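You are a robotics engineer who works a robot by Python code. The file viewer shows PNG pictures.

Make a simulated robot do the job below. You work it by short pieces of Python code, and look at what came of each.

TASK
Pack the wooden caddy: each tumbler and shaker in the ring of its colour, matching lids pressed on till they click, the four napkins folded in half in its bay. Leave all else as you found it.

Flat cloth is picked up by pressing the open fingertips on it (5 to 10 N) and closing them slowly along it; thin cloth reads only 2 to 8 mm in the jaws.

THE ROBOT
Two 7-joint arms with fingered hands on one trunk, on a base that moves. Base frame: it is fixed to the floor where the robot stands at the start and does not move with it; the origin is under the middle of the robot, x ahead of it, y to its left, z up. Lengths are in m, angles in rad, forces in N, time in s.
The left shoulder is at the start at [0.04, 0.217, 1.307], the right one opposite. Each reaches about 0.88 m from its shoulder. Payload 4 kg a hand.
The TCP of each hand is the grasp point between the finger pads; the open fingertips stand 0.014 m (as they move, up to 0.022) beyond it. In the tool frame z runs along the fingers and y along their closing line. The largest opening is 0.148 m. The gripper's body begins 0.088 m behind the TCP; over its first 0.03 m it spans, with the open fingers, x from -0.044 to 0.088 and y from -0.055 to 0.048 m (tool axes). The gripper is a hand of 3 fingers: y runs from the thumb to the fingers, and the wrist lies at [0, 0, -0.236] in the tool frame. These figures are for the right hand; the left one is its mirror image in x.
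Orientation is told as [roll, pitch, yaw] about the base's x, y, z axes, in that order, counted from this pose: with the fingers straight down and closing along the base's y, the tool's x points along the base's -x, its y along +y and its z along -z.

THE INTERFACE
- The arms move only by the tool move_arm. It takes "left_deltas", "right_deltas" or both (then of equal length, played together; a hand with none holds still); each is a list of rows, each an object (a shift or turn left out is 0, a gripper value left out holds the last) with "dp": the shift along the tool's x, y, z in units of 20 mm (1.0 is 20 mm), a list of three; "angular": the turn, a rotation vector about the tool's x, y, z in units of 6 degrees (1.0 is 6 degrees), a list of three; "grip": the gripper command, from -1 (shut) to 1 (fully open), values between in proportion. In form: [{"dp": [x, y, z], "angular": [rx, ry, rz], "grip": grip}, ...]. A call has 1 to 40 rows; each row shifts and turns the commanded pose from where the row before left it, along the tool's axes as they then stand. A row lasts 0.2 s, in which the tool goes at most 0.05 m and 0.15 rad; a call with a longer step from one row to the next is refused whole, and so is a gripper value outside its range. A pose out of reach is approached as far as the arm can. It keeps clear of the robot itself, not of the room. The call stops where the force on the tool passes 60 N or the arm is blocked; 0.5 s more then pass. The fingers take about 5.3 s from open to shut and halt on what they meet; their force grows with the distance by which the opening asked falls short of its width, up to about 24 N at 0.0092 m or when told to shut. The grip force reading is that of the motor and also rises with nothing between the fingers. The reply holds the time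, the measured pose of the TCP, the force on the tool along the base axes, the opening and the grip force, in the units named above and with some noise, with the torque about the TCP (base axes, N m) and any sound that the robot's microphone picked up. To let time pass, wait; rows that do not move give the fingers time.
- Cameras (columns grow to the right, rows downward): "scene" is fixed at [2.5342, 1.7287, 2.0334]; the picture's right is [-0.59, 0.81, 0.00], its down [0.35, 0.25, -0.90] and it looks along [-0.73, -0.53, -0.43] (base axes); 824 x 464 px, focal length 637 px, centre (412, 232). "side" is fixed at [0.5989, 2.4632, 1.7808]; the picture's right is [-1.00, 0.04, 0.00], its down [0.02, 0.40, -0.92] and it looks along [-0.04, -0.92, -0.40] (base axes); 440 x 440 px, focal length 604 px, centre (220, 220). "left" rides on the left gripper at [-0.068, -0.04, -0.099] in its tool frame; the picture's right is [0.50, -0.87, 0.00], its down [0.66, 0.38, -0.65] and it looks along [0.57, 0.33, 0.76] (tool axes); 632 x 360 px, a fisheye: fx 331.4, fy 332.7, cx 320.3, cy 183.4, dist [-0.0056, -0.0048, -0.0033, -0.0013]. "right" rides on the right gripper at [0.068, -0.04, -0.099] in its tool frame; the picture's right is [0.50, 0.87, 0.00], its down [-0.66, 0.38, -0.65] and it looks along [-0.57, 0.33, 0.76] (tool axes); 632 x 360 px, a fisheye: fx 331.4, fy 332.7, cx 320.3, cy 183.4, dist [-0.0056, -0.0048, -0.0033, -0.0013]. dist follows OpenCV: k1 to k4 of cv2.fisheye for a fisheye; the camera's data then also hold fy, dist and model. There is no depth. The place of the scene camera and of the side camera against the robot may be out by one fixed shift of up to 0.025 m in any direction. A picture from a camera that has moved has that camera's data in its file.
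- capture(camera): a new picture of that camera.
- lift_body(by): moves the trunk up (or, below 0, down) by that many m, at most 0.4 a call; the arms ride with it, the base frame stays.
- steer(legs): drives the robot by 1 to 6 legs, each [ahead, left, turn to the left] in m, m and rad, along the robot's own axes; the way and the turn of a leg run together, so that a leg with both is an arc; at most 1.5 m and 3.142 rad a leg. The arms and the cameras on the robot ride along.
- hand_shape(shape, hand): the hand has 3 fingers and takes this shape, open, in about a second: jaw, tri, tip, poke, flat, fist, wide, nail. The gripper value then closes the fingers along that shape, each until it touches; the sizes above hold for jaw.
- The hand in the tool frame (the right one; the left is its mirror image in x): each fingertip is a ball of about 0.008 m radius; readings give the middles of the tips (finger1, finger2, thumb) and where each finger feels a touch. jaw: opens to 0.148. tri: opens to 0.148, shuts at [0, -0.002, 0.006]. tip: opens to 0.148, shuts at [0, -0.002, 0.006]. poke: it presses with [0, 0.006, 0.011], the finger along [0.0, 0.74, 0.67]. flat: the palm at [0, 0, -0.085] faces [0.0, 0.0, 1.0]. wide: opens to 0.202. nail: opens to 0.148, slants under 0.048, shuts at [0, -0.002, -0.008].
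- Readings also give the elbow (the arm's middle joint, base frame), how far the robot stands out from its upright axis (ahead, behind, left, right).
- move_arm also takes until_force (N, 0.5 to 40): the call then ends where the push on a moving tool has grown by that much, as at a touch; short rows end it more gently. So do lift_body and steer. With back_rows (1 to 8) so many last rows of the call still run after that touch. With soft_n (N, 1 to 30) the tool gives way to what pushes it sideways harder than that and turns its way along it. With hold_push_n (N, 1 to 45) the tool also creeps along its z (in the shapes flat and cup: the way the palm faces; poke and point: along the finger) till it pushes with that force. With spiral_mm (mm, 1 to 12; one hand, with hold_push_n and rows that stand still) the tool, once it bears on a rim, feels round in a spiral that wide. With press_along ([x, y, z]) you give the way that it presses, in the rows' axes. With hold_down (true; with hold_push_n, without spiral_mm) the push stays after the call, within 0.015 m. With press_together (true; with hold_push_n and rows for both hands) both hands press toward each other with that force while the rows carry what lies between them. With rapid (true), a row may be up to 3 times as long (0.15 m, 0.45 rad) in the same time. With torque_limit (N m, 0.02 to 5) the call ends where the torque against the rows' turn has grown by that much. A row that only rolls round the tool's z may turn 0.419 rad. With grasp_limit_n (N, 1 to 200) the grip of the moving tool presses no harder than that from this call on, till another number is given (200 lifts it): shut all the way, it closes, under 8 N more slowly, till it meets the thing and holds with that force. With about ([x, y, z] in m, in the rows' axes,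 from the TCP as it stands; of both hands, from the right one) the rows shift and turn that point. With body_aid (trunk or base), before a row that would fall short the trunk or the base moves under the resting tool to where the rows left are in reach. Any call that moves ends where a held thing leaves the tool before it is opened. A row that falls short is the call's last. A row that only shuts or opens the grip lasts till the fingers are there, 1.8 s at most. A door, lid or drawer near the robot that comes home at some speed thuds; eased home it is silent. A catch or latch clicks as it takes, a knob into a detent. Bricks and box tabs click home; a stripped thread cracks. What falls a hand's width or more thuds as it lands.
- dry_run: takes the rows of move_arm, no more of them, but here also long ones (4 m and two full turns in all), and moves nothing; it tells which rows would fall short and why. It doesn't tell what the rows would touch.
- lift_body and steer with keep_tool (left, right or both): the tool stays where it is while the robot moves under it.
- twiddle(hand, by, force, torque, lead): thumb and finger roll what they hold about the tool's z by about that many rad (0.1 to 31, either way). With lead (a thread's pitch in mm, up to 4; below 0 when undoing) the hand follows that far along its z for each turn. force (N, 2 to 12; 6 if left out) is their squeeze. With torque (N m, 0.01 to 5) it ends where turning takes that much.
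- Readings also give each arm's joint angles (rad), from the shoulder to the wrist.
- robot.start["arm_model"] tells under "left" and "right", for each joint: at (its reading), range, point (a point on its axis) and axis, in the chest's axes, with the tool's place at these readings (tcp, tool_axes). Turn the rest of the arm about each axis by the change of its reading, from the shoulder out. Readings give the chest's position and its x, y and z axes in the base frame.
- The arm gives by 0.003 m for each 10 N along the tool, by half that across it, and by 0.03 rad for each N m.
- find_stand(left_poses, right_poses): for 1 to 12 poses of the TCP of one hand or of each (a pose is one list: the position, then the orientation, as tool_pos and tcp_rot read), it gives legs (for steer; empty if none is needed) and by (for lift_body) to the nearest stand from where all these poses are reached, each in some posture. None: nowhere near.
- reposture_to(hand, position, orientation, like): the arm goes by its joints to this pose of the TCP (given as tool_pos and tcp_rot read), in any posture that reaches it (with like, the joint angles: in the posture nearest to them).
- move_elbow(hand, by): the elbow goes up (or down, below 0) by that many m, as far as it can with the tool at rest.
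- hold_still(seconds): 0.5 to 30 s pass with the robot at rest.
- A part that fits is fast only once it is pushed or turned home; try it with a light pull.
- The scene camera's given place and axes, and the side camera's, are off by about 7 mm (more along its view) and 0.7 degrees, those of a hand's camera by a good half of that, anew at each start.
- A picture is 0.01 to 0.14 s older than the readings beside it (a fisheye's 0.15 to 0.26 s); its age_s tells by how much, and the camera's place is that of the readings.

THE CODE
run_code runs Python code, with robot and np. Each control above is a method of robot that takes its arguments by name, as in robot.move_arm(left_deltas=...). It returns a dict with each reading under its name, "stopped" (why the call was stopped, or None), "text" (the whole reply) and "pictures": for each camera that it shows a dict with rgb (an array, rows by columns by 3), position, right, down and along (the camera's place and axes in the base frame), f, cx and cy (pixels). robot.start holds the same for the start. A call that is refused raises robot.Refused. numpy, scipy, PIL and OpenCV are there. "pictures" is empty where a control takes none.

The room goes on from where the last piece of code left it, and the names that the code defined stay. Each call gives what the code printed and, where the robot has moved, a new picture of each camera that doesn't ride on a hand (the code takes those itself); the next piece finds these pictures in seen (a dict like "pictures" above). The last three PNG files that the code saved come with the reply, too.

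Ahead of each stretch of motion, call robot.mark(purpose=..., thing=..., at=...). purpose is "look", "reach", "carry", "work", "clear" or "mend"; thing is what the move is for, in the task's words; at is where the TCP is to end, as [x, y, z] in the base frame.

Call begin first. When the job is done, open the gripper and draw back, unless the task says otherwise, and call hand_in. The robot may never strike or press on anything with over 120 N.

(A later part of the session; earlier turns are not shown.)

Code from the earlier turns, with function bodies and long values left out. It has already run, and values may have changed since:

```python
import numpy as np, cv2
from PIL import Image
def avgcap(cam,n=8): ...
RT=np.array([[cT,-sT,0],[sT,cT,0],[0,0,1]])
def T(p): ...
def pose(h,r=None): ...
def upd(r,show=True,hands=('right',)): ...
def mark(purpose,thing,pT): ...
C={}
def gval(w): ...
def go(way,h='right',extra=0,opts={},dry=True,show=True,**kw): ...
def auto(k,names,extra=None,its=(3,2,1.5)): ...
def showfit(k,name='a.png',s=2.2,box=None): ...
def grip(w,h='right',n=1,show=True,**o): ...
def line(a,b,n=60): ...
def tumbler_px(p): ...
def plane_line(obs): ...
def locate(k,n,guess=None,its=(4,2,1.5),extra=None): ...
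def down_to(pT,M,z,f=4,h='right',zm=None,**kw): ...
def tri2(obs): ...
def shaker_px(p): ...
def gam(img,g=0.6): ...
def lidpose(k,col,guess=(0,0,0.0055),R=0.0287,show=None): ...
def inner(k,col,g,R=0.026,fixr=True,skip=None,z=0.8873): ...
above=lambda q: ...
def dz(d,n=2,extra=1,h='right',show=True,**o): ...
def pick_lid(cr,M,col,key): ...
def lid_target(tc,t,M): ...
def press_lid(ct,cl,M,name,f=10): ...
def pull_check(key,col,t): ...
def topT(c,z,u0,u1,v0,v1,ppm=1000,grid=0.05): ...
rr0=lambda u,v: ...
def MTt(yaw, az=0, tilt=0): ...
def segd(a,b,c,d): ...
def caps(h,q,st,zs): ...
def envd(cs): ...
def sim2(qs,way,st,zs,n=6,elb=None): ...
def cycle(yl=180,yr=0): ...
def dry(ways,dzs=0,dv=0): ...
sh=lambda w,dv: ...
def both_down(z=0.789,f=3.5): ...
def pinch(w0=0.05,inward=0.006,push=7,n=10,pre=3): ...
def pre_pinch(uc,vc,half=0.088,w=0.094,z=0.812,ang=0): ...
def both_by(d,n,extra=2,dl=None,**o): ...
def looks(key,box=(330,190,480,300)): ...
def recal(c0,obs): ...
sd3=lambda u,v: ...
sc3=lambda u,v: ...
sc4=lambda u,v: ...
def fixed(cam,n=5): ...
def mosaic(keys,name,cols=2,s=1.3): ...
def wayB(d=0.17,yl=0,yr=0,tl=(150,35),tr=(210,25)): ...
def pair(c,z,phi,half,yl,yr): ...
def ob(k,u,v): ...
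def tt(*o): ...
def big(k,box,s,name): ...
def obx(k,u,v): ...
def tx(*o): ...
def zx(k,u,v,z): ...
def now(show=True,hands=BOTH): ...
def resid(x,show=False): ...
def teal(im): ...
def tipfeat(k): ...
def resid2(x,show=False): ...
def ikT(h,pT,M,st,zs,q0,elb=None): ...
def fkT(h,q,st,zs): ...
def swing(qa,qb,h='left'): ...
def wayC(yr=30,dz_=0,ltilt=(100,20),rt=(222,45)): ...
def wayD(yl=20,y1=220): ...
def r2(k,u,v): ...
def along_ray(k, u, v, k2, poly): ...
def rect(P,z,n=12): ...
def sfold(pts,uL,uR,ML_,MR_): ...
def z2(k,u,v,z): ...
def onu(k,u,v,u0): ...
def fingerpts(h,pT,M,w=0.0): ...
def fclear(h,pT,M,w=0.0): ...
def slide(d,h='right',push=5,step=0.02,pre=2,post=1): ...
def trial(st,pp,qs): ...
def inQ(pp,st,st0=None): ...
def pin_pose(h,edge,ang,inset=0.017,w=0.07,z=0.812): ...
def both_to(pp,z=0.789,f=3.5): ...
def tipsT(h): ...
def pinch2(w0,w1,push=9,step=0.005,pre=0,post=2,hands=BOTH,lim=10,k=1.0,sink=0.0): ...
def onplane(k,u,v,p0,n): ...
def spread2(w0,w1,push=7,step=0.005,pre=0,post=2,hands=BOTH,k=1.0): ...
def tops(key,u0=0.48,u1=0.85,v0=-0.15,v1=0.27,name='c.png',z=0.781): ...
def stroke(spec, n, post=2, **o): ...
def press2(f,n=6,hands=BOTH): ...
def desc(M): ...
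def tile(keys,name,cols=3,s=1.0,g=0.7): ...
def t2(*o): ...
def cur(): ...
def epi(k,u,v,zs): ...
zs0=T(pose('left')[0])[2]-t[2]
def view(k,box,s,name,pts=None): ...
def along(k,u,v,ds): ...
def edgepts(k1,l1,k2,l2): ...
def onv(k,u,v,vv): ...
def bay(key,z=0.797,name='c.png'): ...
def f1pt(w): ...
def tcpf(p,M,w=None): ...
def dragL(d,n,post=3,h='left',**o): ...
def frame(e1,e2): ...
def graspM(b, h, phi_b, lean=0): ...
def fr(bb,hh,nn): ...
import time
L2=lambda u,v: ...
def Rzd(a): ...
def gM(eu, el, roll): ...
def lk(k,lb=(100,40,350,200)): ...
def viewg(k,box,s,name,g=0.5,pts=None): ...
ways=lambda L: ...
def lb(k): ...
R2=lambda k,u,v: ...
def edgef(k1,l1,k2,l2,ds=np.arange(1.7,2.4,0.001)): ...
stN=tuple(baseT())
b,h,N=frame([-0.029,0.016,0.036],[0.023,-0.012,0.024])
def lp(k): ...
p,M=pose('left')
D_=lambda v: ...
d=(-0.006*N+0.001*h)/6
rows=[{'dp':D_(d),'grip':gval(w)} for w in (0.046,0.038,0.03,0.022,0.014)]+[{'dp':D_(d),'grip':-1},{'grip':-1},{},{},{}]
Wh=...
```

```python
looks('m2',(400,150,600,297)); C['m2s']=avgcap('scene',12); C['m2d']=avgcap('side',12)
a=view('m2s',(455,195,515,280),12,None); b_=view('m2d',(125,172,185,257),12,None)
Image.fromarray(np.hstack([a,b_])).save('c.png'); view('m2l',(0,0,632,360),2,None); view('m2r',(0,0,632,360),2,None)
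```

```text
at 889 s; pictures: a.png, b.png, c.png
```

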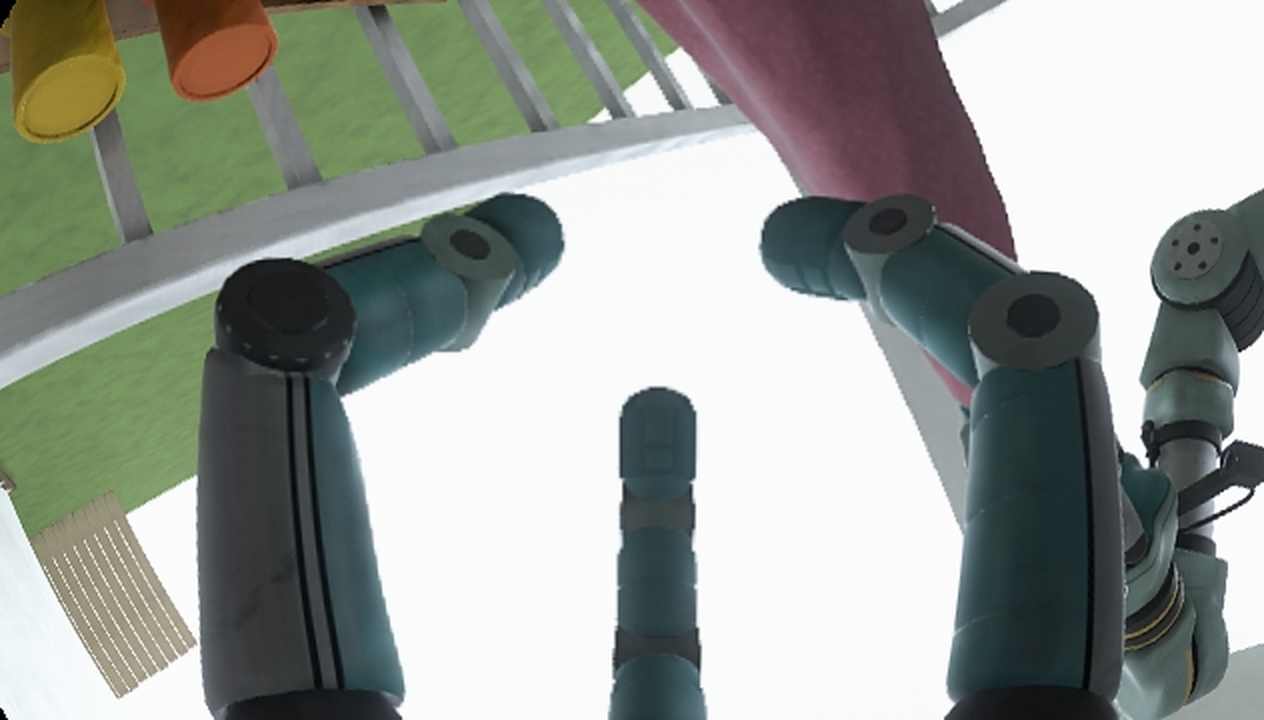

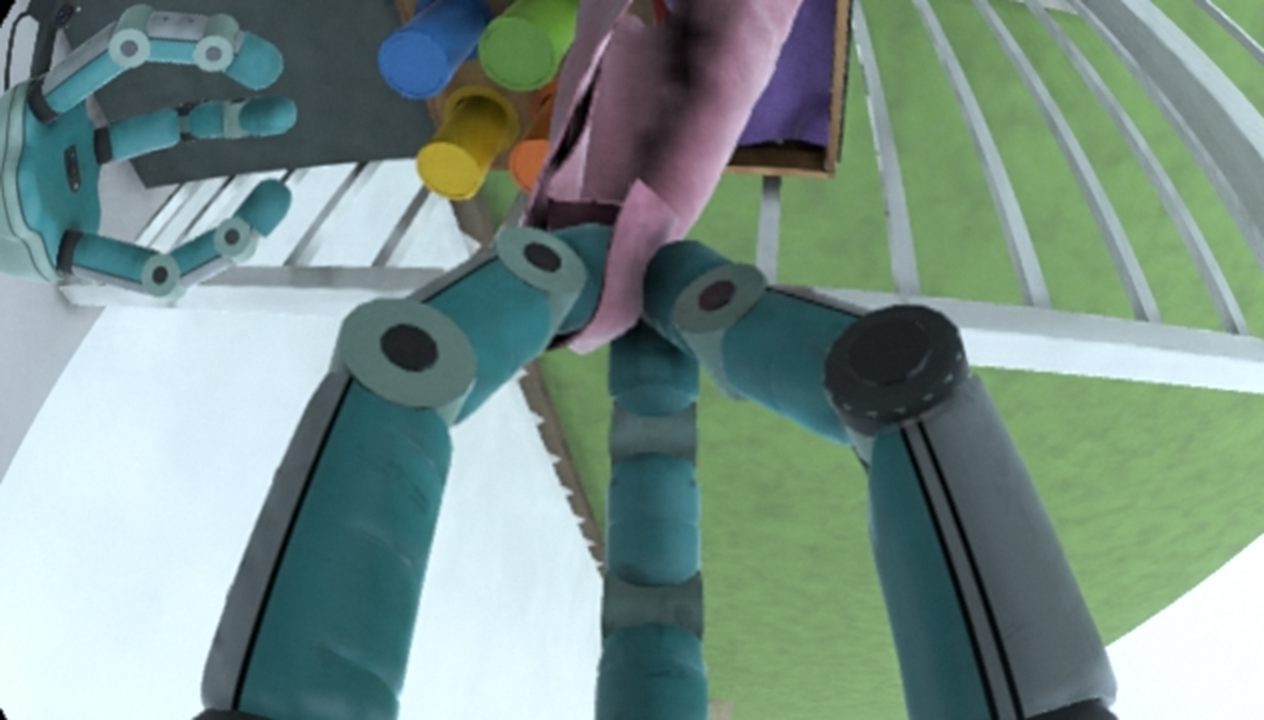

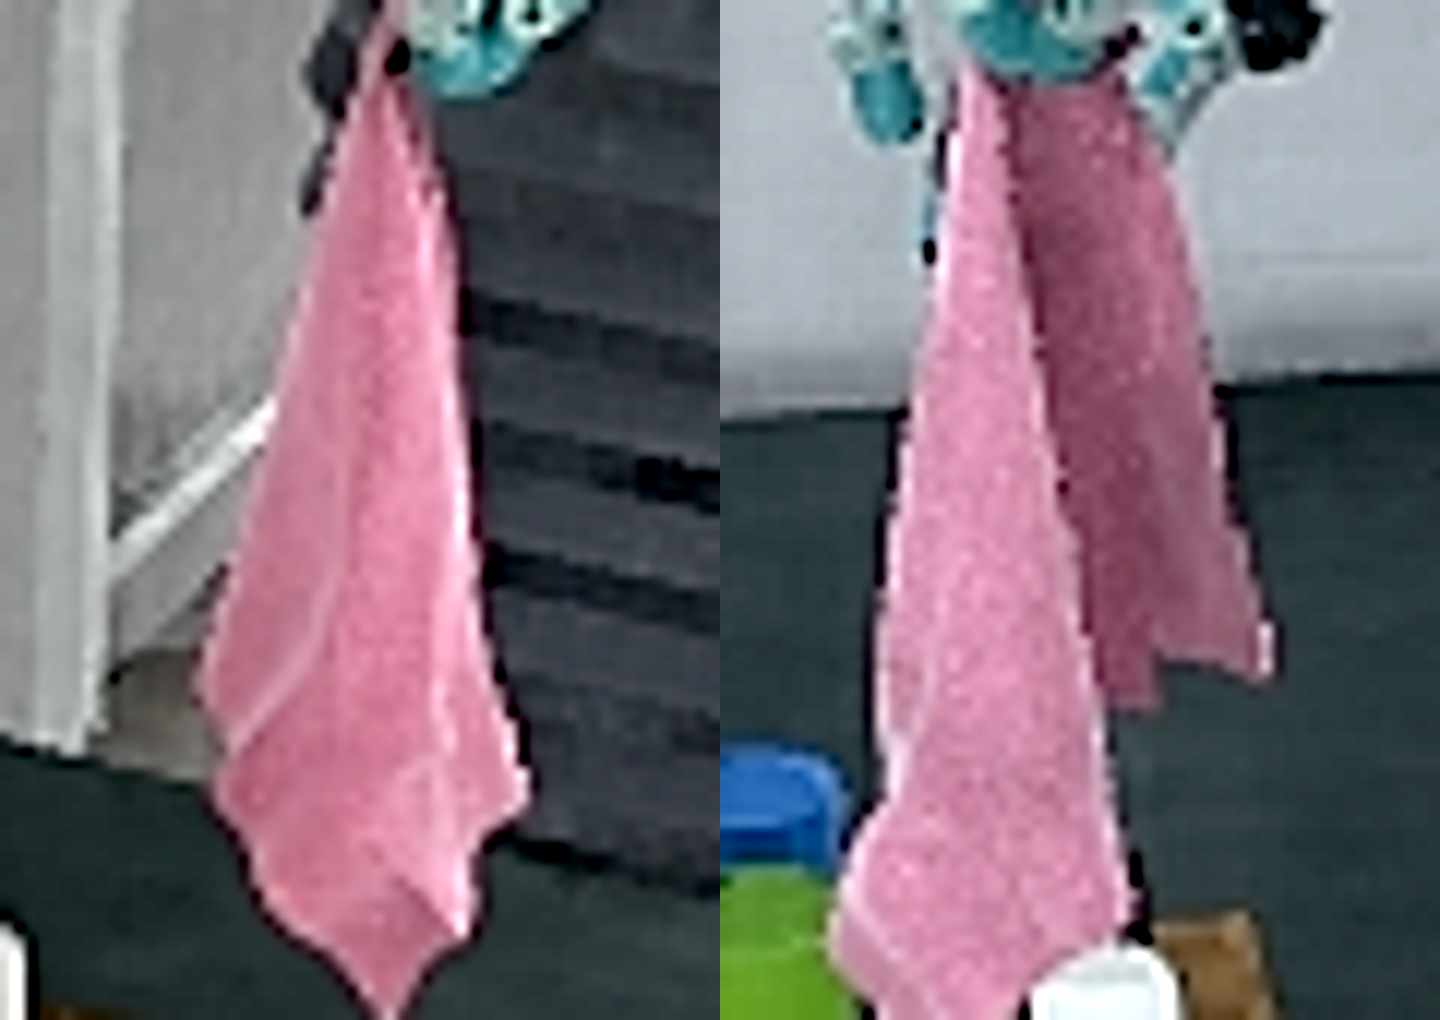

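```python
print([np.round(onv('m2d',1272-720,685,v),3).tolist() for v in (0.59,0.61,0.63)])
pL=(0.865,0.645,1.215); MLp=MTt(255,181,15); pre=(0.775,0.505,1.072); MRp=MTt(-10,-130,72)
q=sim2(cur(),[('pre',{'left':(pL,MLp),'right':(pre,MRp)}),('g',{'right':((0.85,0.60,1.045),MRp)})],stN,zs0)
mark('reach','pink napkin',pre)
r=go({'left':[(pL,MLp)],'right':[(pre,MRp,0.042)]},extra=5,vmax=0.08,wmax=0.45)
time.sleep(2.0)
def lq(k):
    looks(k,(400,150,600,297)); print(tipsT('right'))
    a=view(k+'s',(455,195,515,280),12,None); b_=view(k+'d',(118,172,178,257),12,None)
    Image.fromarray(np.hstack([a,b_])).save('c.png'); view(k+'l',(0,0,632,360),2,None); view(k+'r',(0,0,632,360),2,None)
lq('m3')
```

```text
[[0.779, 0.59, 1.007], [0.781, 0.61, 1.016], [0.783, 0.63, 1.024]]
pre arms 0.147 fing-fing
    left  [ 1.8   0.33 -1.32  1.44  2.33 -2.28  1.68] err 0.000 mg 0.53(j5) elb [0.68 0.87 1.34] 0.297 fing-rail
    right [ 0.33  0.31 -0.18  2.3   1.36 -1.52 -0.27] err 0.000 mg 0.21(j4) elb [0.47 0.25 0.94] 0.096 up-table
g arms 0.108 fing-fing
    right [ 0.44  0.04 -0.3   1.97  1.11 -1.41 -0.46] err 0.000 mg 0.44(j2) elb [0.51 0.35 0.94] 0.093 up-table
rows 16
t 892.4 stopped: None | base [0.2059, 0.6116, 0.125] chest z 1.2578
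  left T [0.8647 0.645  1.215 ] rpy [  14.2    4.3 -104.7] F [0.5, 0.1, 0.3] M [-0.05, 0.08, 0.0] w 0.0 gf 10.0 q [1.808, 0.325, -1.335, 1.443, 2.335, -2.271, 1.682] elb [0.68 0.88 1.35]
  right T [0.775  0.5057 1.0726] rpy [ 69.6 -28.4 -30. ] F [-0.2, -1.8, -2.2] M [0.49, -0.18, 0.23] w 0.0424 gf 0.1 q [0.323, 0.288, -0.148, 2.313, 1.375, -1.546, -0.281] elb [0.46 0.26 0.93]
  extra {'left_mean force': [0.51, 0.27, 0.22], 'right_mean force': [0.01, -1.88, -2.08], "left joints allow a turn about the tool's z of": [5.061, -2.094], "right joints allow a turn about the tool's z of": [3.316, -5.061], 'stops so far': '1, the hardest at 64 N'}
[[0.7571 0.5278 1.0709]
 [0.7947 0.5069 1.0946]
 [0.7852 0.4947 1.0471]]
at 901 s; pictures: scene, side, a.png, b.png, c.png
```

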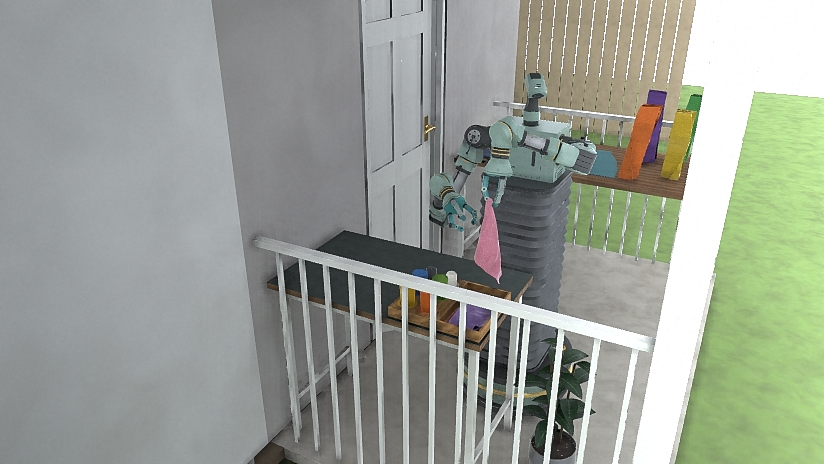

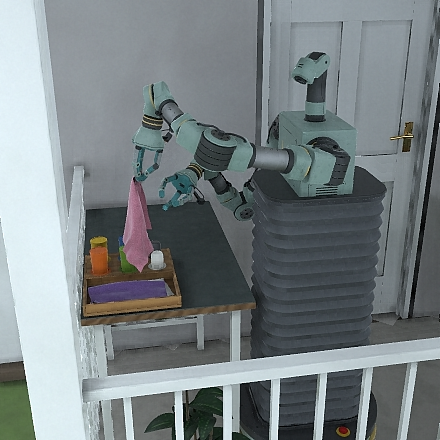

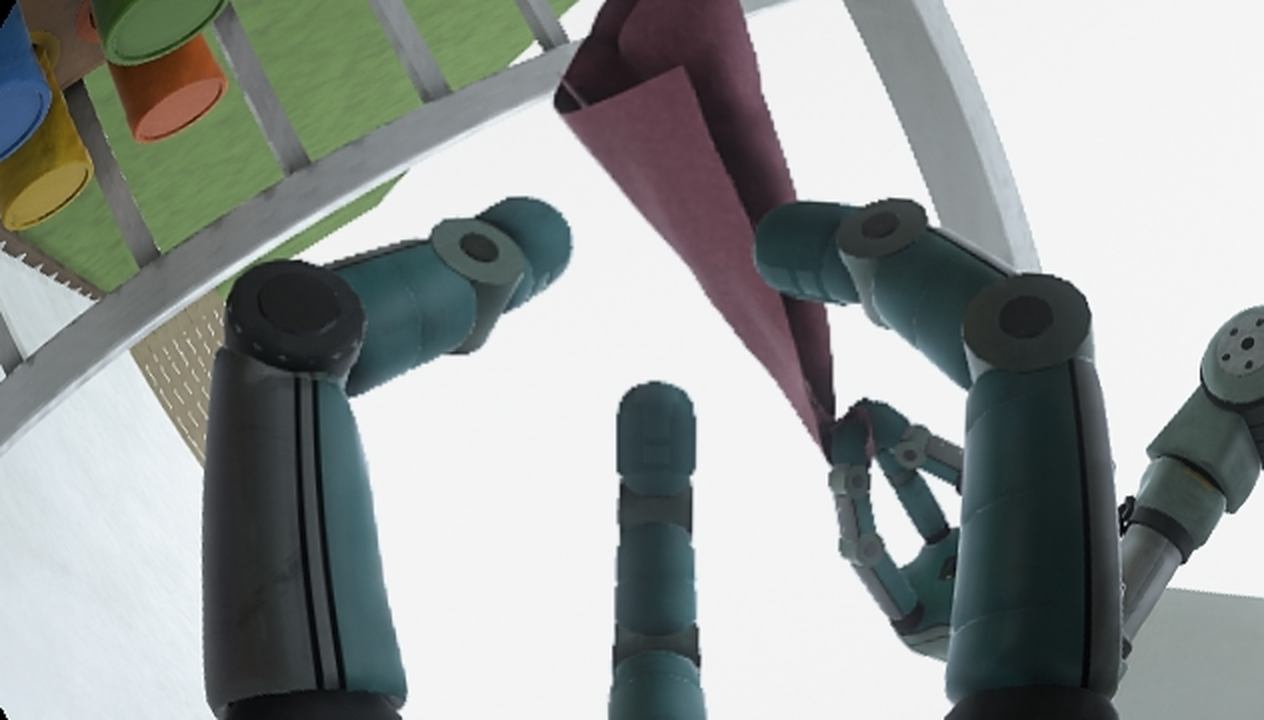

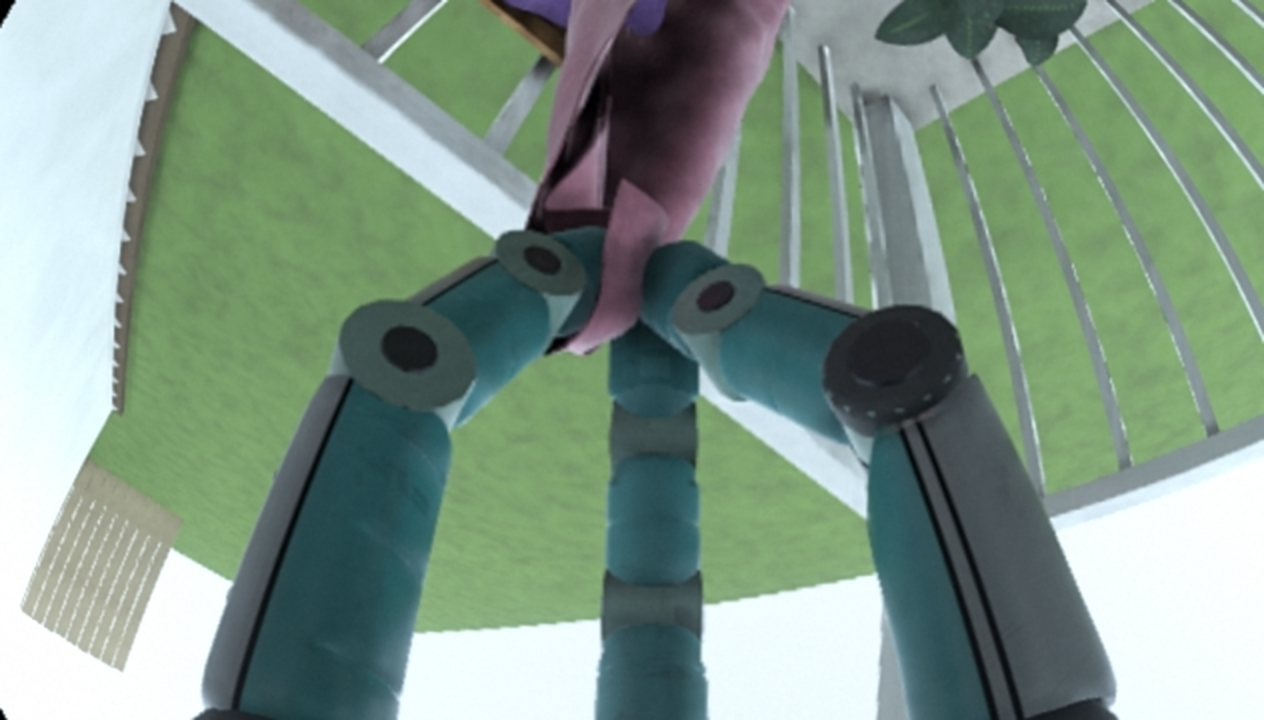

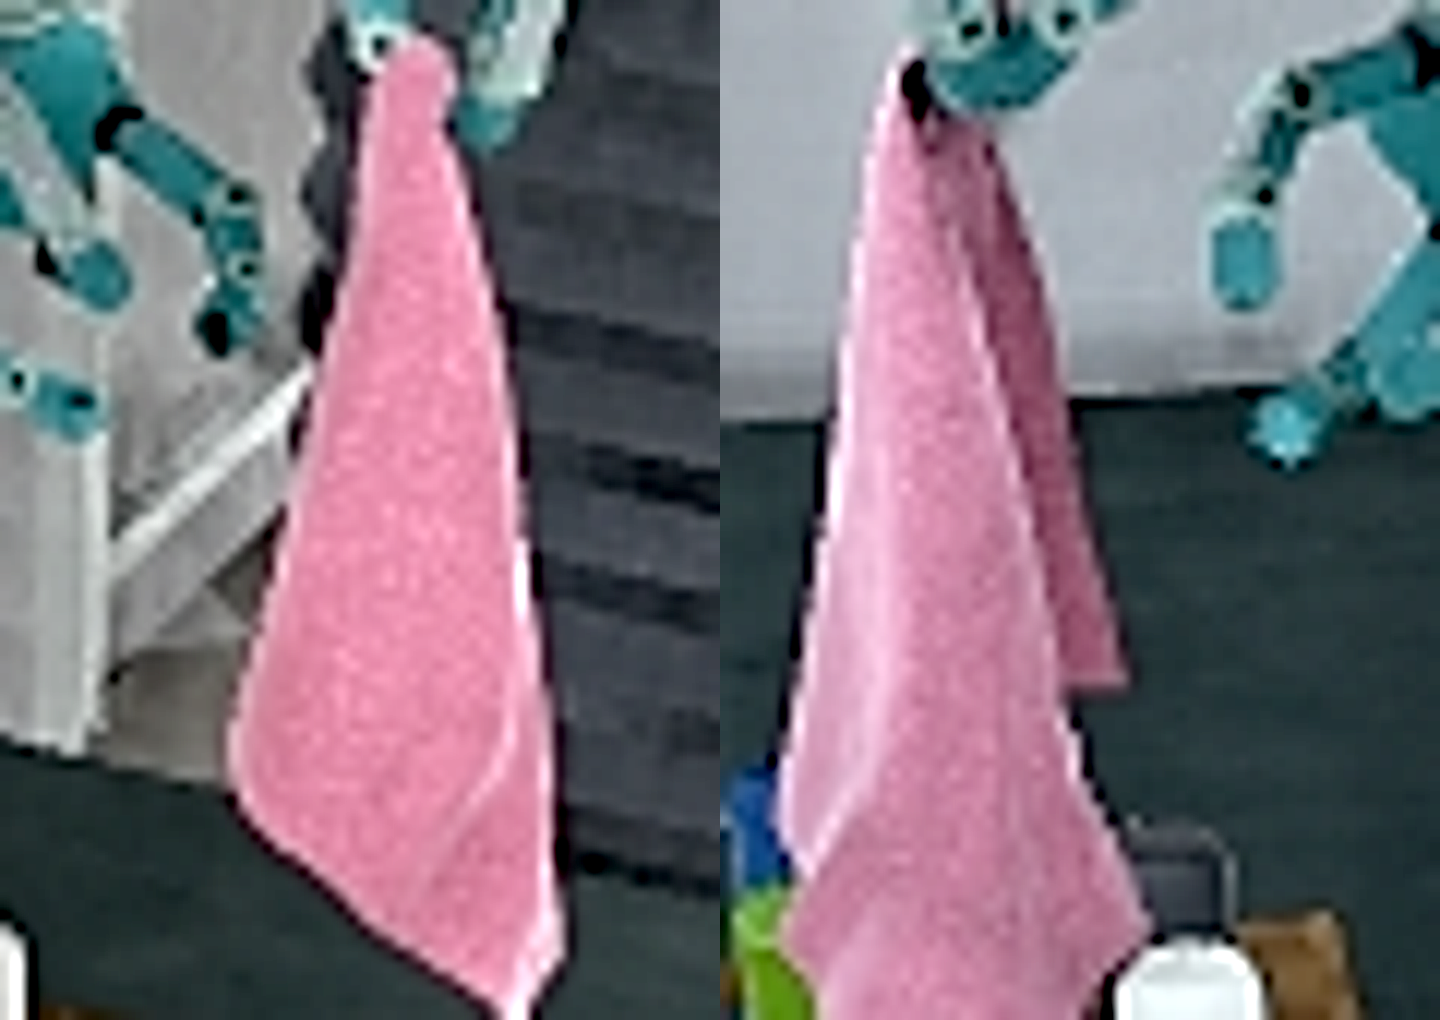

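```python
print('B',tx(('m3r',683,66),('m3d',1130-720,683)))
print('Bup r-d',edgepts('m3r',[(700,110),(725,165),(755,225),(785,310),(810,400)],'m3d',[(410,683),(385,580),(360,470),(335,330),(305,220),(265,120)]))
print('Blow r-d',edgepts('m3r',[(650,80),(615,95),(585,107)],'m3d',[(410,683),(340,688),(250,720),(150,760),(60,800)]))
print('fold',tx(('m3r',556,105),('m3s',232,770)),tx(('m3r',556,105),('m3d',60,800)))
print('Blow r-s',edgepts('m3r',[(683,66),(650,80),(615,95),(585,107)],'m3s',[(225,760),(250,600),(290,520)]))
viewg('m3r',(250,0,440,240),5,'a.png',0.8)
```

```text
B ([0.841, 0.61, 1.022], 0.6)
Bup r-d [([0.843, 0.61, 1.039], 0.6), ([0.847, 0.611, 1.061], 0.7), ([0.851, 0.616, 1.087], 1.0), ([0.855, 0.615, 1.124], 1.2), ([0.866, 0.616, 1.17], 0.7)]
Blow r-d [([0.858, 0.608, 1.02], 0.6), ([0.917, 0.639, 1.015], 0.6), ([0.935, 0.633, 1.012], 23.1)]
fold ([0.916, 0.606, 1.008], 0.1) ([0.934, 0.62, 1.003], 2.9)
Blow r-s [([0.804, 0.572, 1.025], 0.6), ([0.821, 0.575, 1.024], 0.9), ([0.845, 0.58, 1.021], 0.7), ([0.878, 0.591, 1.018], 0.3)]
at 901 s; pictures: a.png
```

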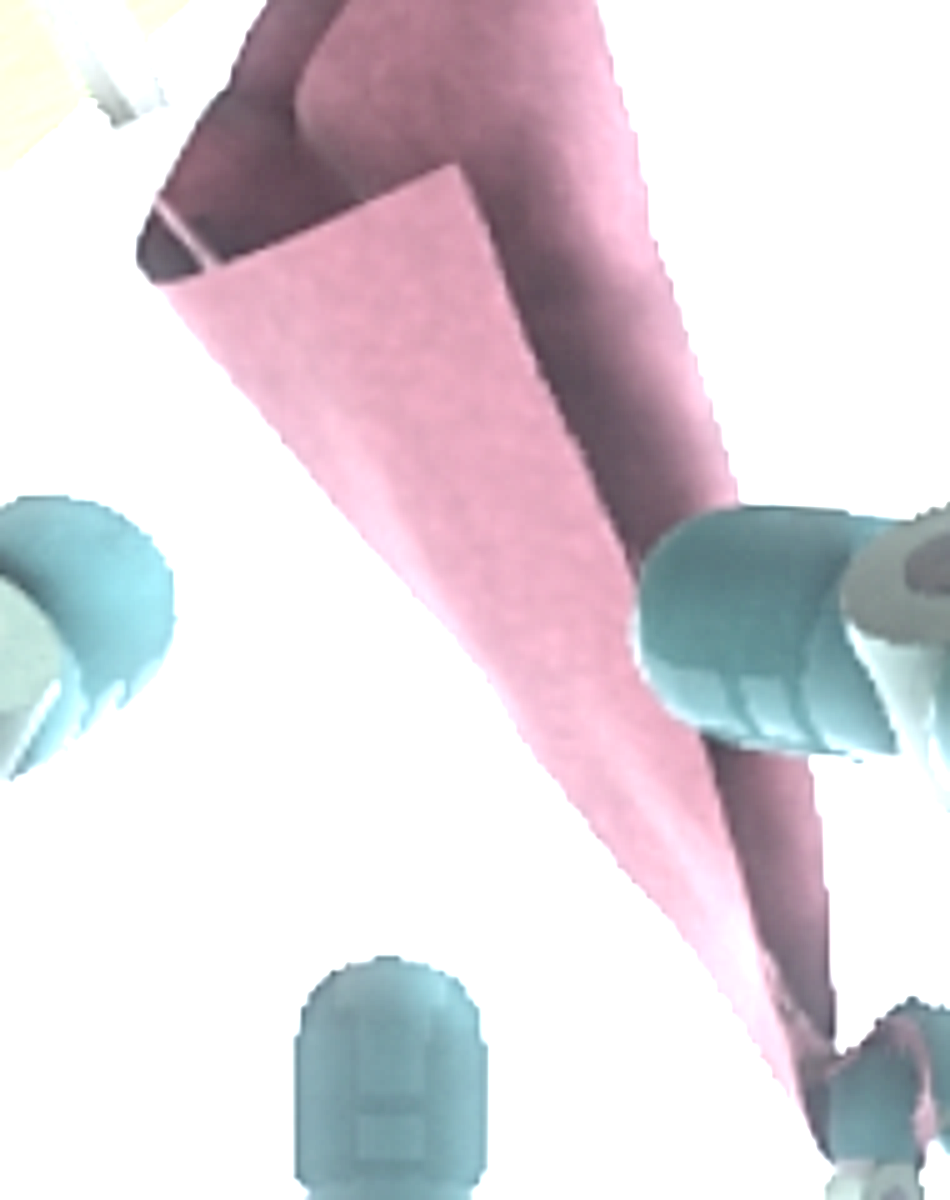

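```python
pL=(0.845,0.645,1.215); MLp=MTt(303,220,14); pre=(0.815,0.54,1.068); MRp=MTt(-5,-125,76)
q=sim2(cur(),[('pre',{'left':(pL,MLp),'right':(pre,MRp)}),('g',{'right':((0.875,0.615,1.045),MRp)})],stN,zs0)
mark('reach','pink napkin',pre)
r=go({'left':[(pL,MLp)],'right':[(pre,MRp)]},extra=5,vmax=0.08,wmax=0.45)
time.sleep(2.0)
lq('m4')
```

```text
pre arms 0.12 fing-fing
    left  [ 2.    0.26 -1.66  1.39  2.48 -2.15  2.44] err 0.000 mg 0.38(j5) elb [0.66 0.85 1.41] 0.302 fing-rail
    right [ 0.39  0.19 -0.18  2.09  1.41 -1.44 -0.52] err 0.000 mg 0.42(j4) elb [0.49 0.29 0.93] 0.092 up-table
g arms 0.103 fing-fing
    right [ 0.48 -0.01 -0.25  1.8   1.24 -1.33 -0.7 ] err 0.000 mg 0.39(j2) elb [0.52 0.36 0.95] 0.095 up-table
rows 16
t 904.5 stopped: None | base [0.2059, 0.6116, 0.125] chest z 1.258
  left T [0.8455 0.6454 1.2154] rpy [ 13.9   1.5 -56.6] F [0.5, 0.4, 0.2] M [-0.1, 0.06, 0.0] w 0.0 gf 9.7 q [2.014, 0.257, -1.677, 1.4, 2.482, -2.124, 2.44] elb [0.66 0.85 1.41]
  right T [0.8151 0.5403 1.0678] rpy [ 73.8 -29.  -27.1] F [-0.1, -2.1, -1.8] M [0.44, -0.1, 0.24] w 0.0424 gf 0.1 q [0.384, 0.197, -0.176, 2.1, 1.408, -1.436, -0.52] elb [0.49 0.29 0.94]
  extra {'left_mean force': [0.66, 0.39, 0.25], 'right_mean force': [-0.03, -1.87, -1.86], "left joints allow a turn about the tool's z of": [5.934, -1.222], "right joints allow a turn about the tool's z of": [3.491, -5.236], 'stops so far': '1, the hardest at 64 N'}
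[[0.7955 0.5608 1.0665]
 [0.8338 0.5419 1.0907]
 [0.8272 0.5315 1.0422]]
at 906 s; pictures: scene, side, a.png, b.png, c.png
```

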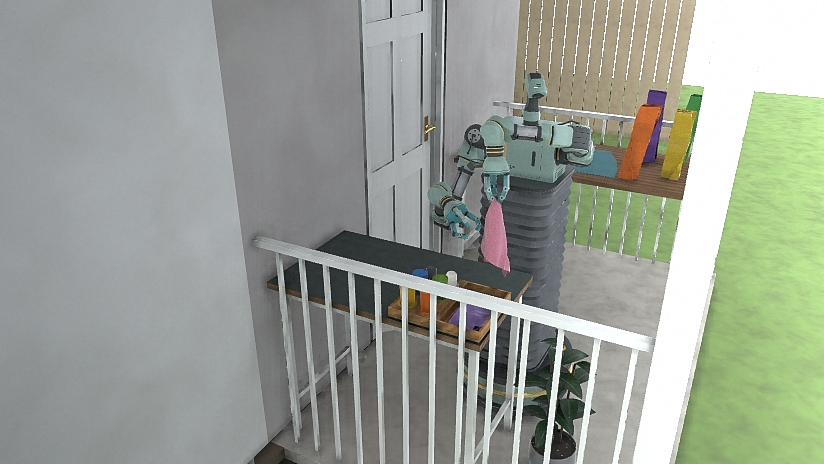

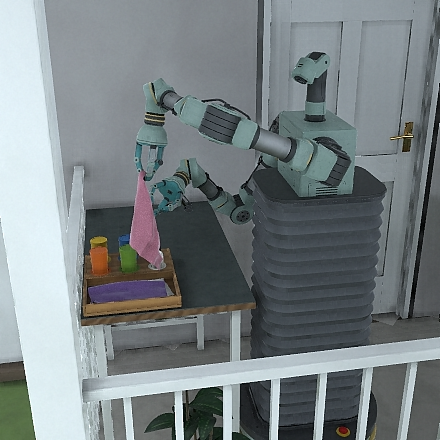

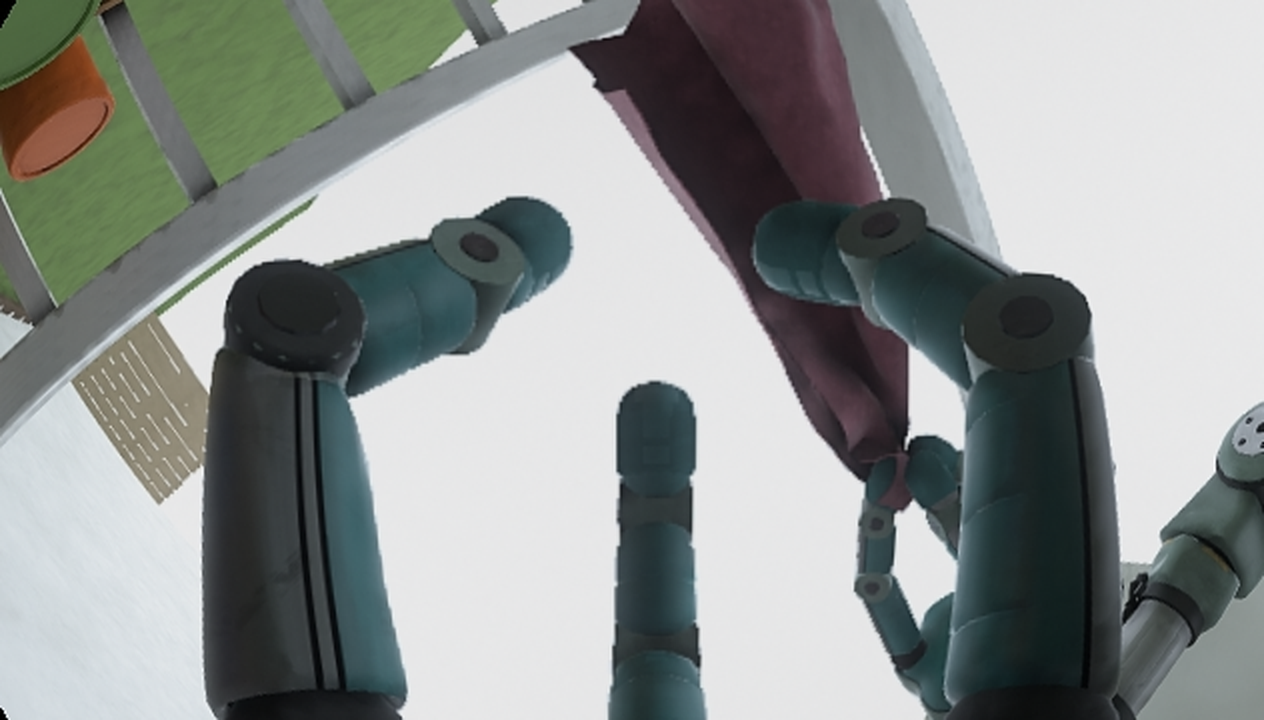

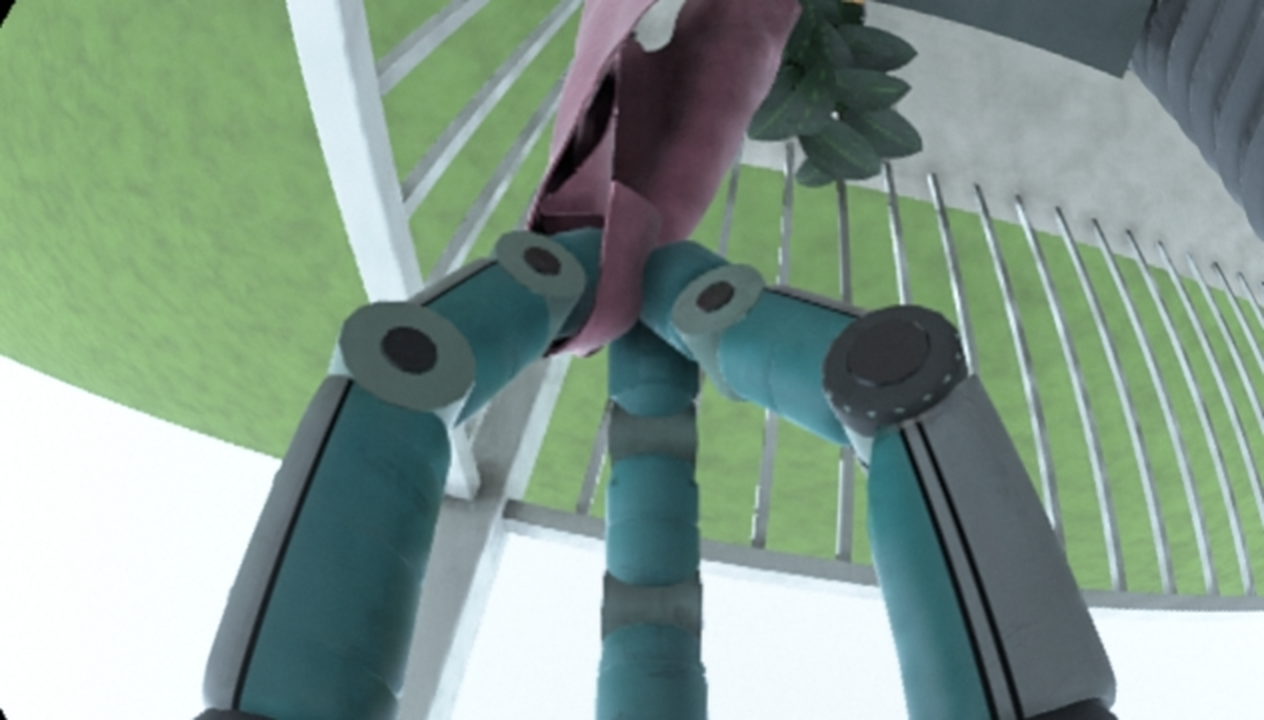

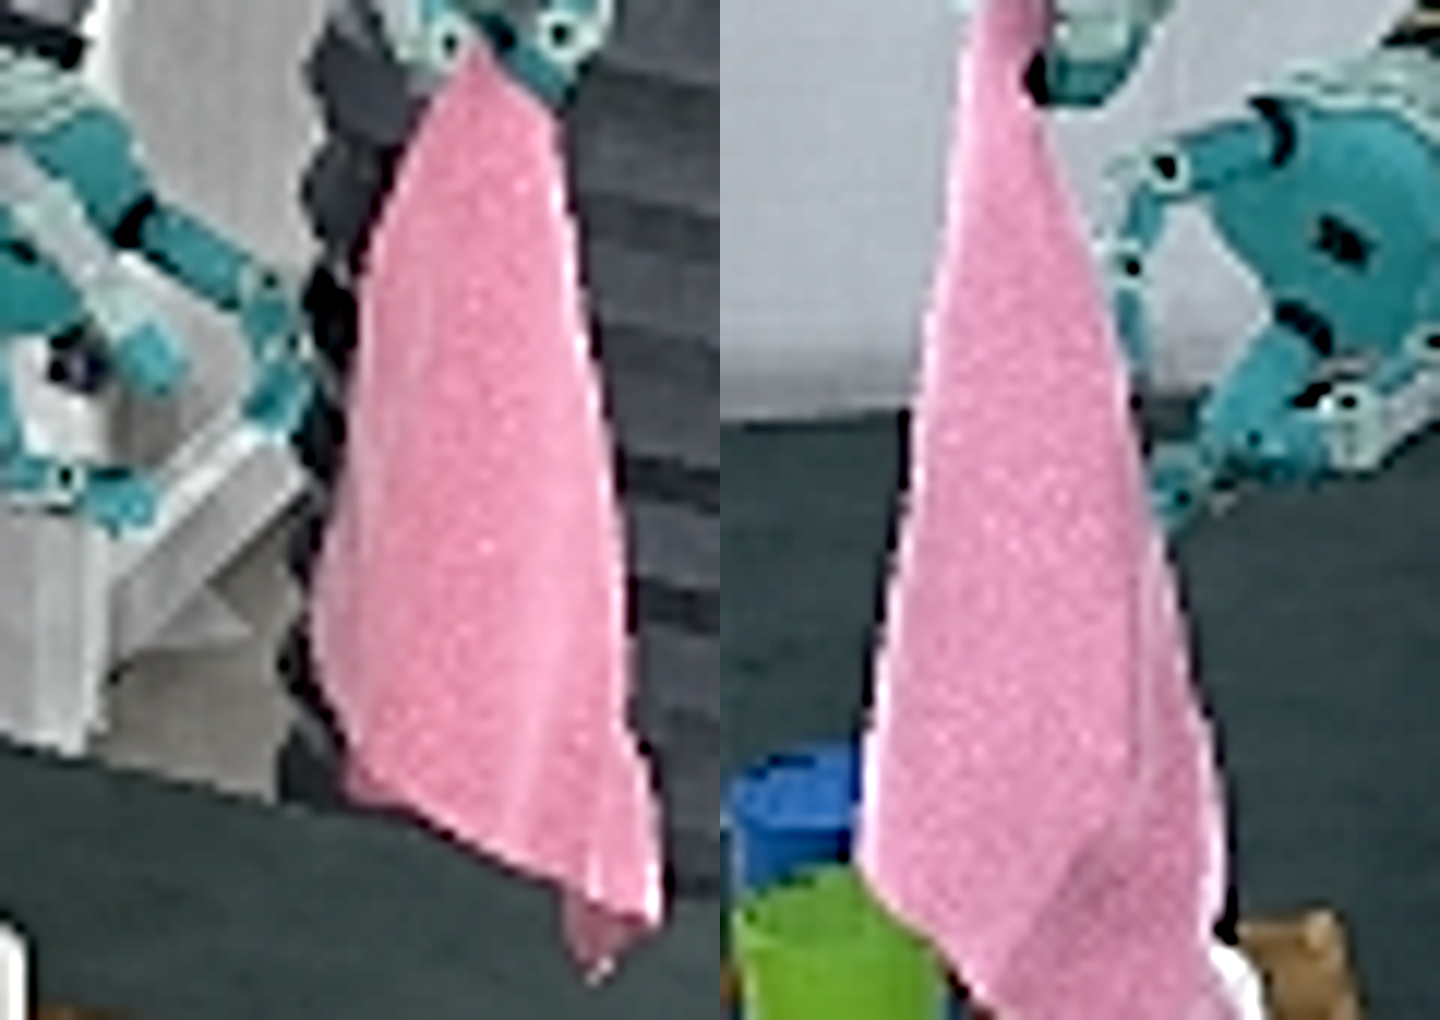

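```python
print(cur())
print(tipsT('right'),tipsT('left'))
lq('m5')
```

```text
{'left': array([ 2.014,  0.257, -1.677,  1.4  ,  2.482, -2.124,  2.44 ]), 'right': array([ 0.384,  0.197, -0.176,  2.1  ,  1.408, -1.436, -0.52 ])}
[[0.7955 0.5608 1.0665]
 [0.8338 0.5419 1.0907]
 [0.8272 0.5315 1.0422]] [[0.8551 0.6424 1.2073]
 [0.8457 0.654  1.2082]
 [0.8435 0.6435 1.2073]]
[[0.7955 0.5608 1.0665]
 [0.8338 0.5419 1.0907]
 [0.8272 0.5315 1.0422]]
at 906 s; pictures: a.png, b.png, c.png
```

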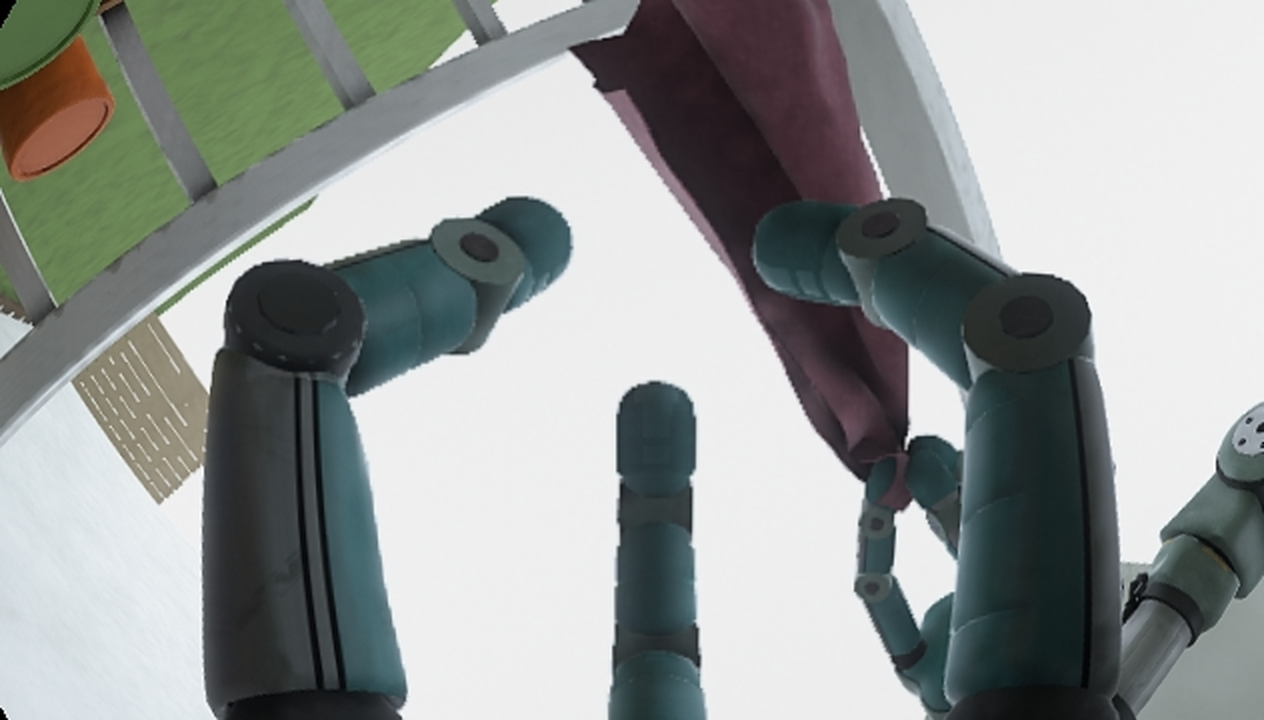

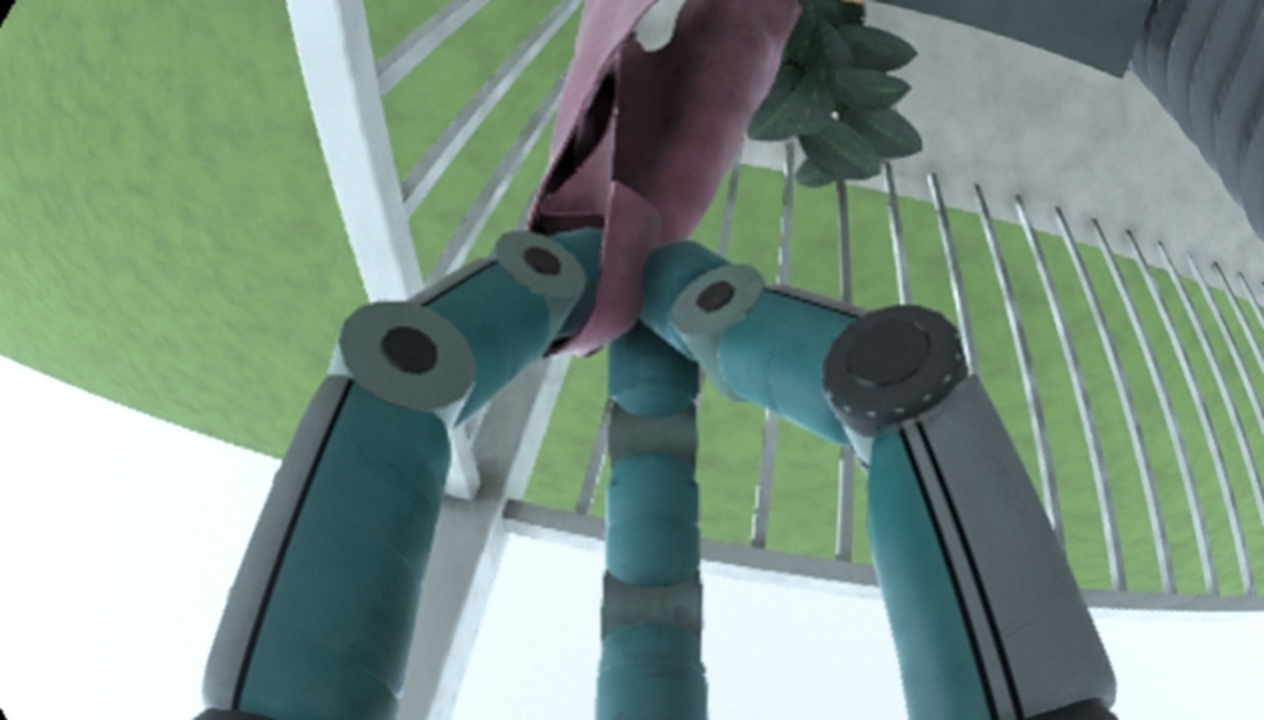

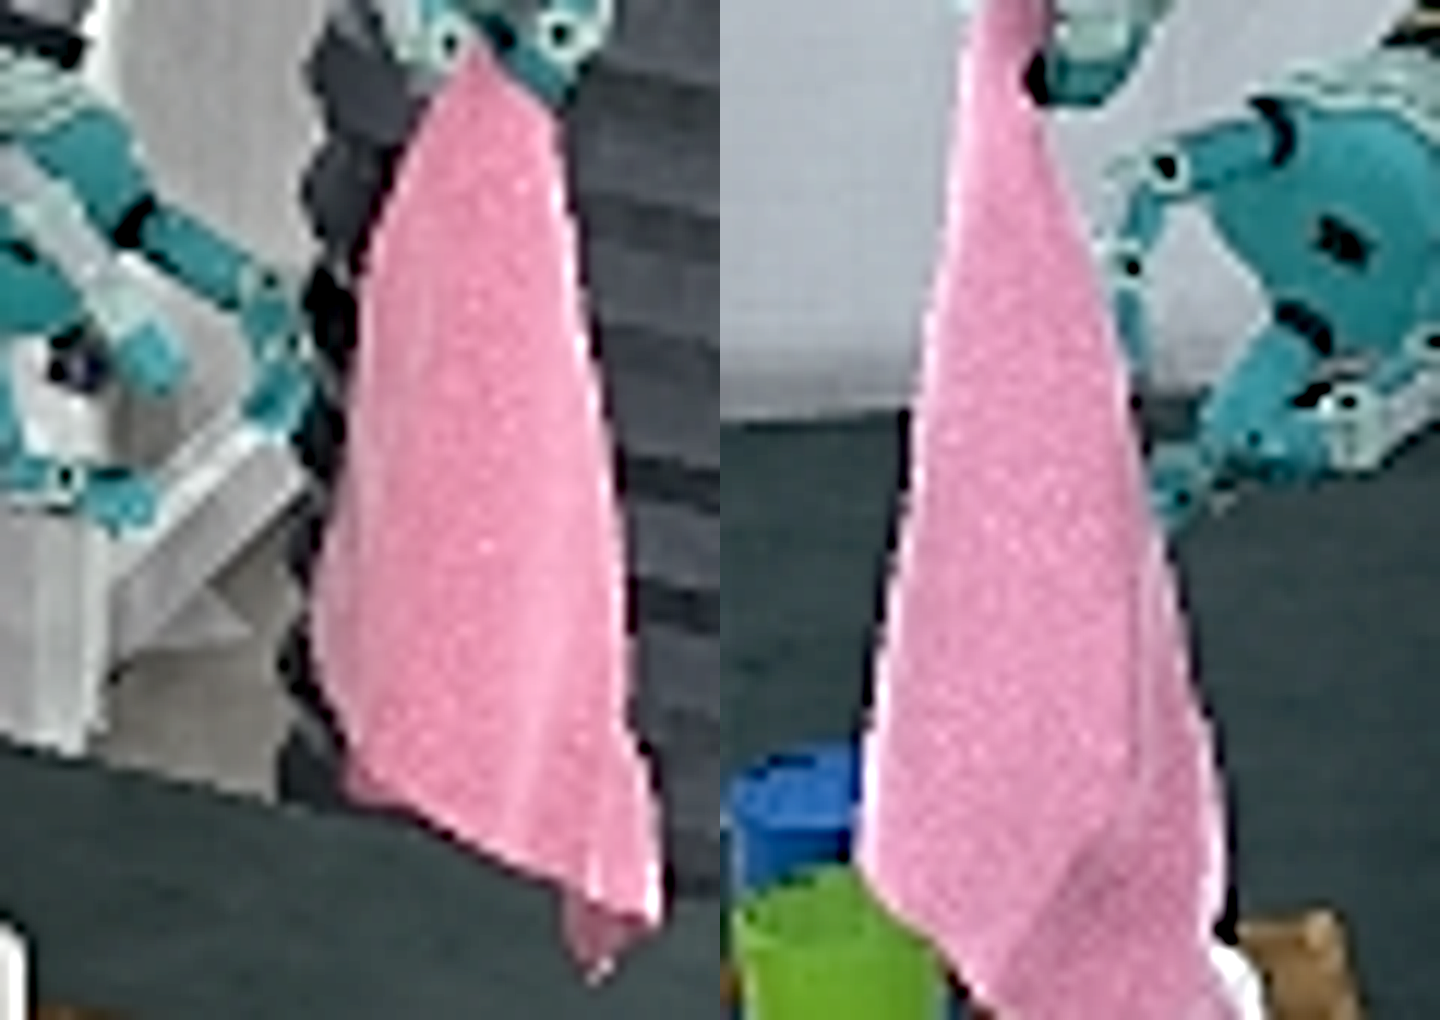

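```python
B=np.array([0.855,0.603,1.022])
viewg('m5r',(260,0,460,150),6,'a.png',0.6,pts=[B,B+[0,0,0.05],B+[0.02,0.02,0]])
viewg('m5l',(250,0,420,130),7,'b.png',0.7,pts=[B,B+[0,0,0.05]])
a=view('m5s',(455,195,515,280),12,'c.png',pts=[B,B+[0,0,0.05]])
for h in 'rl':
    print(h,T(C['m5'+h]['position']))
```

```text
r [0.7174 0.4718 1.0244]
l [0.8314 0.5528 1.3008]
at 906 s; pictures: a.png, b.png, c.png
```

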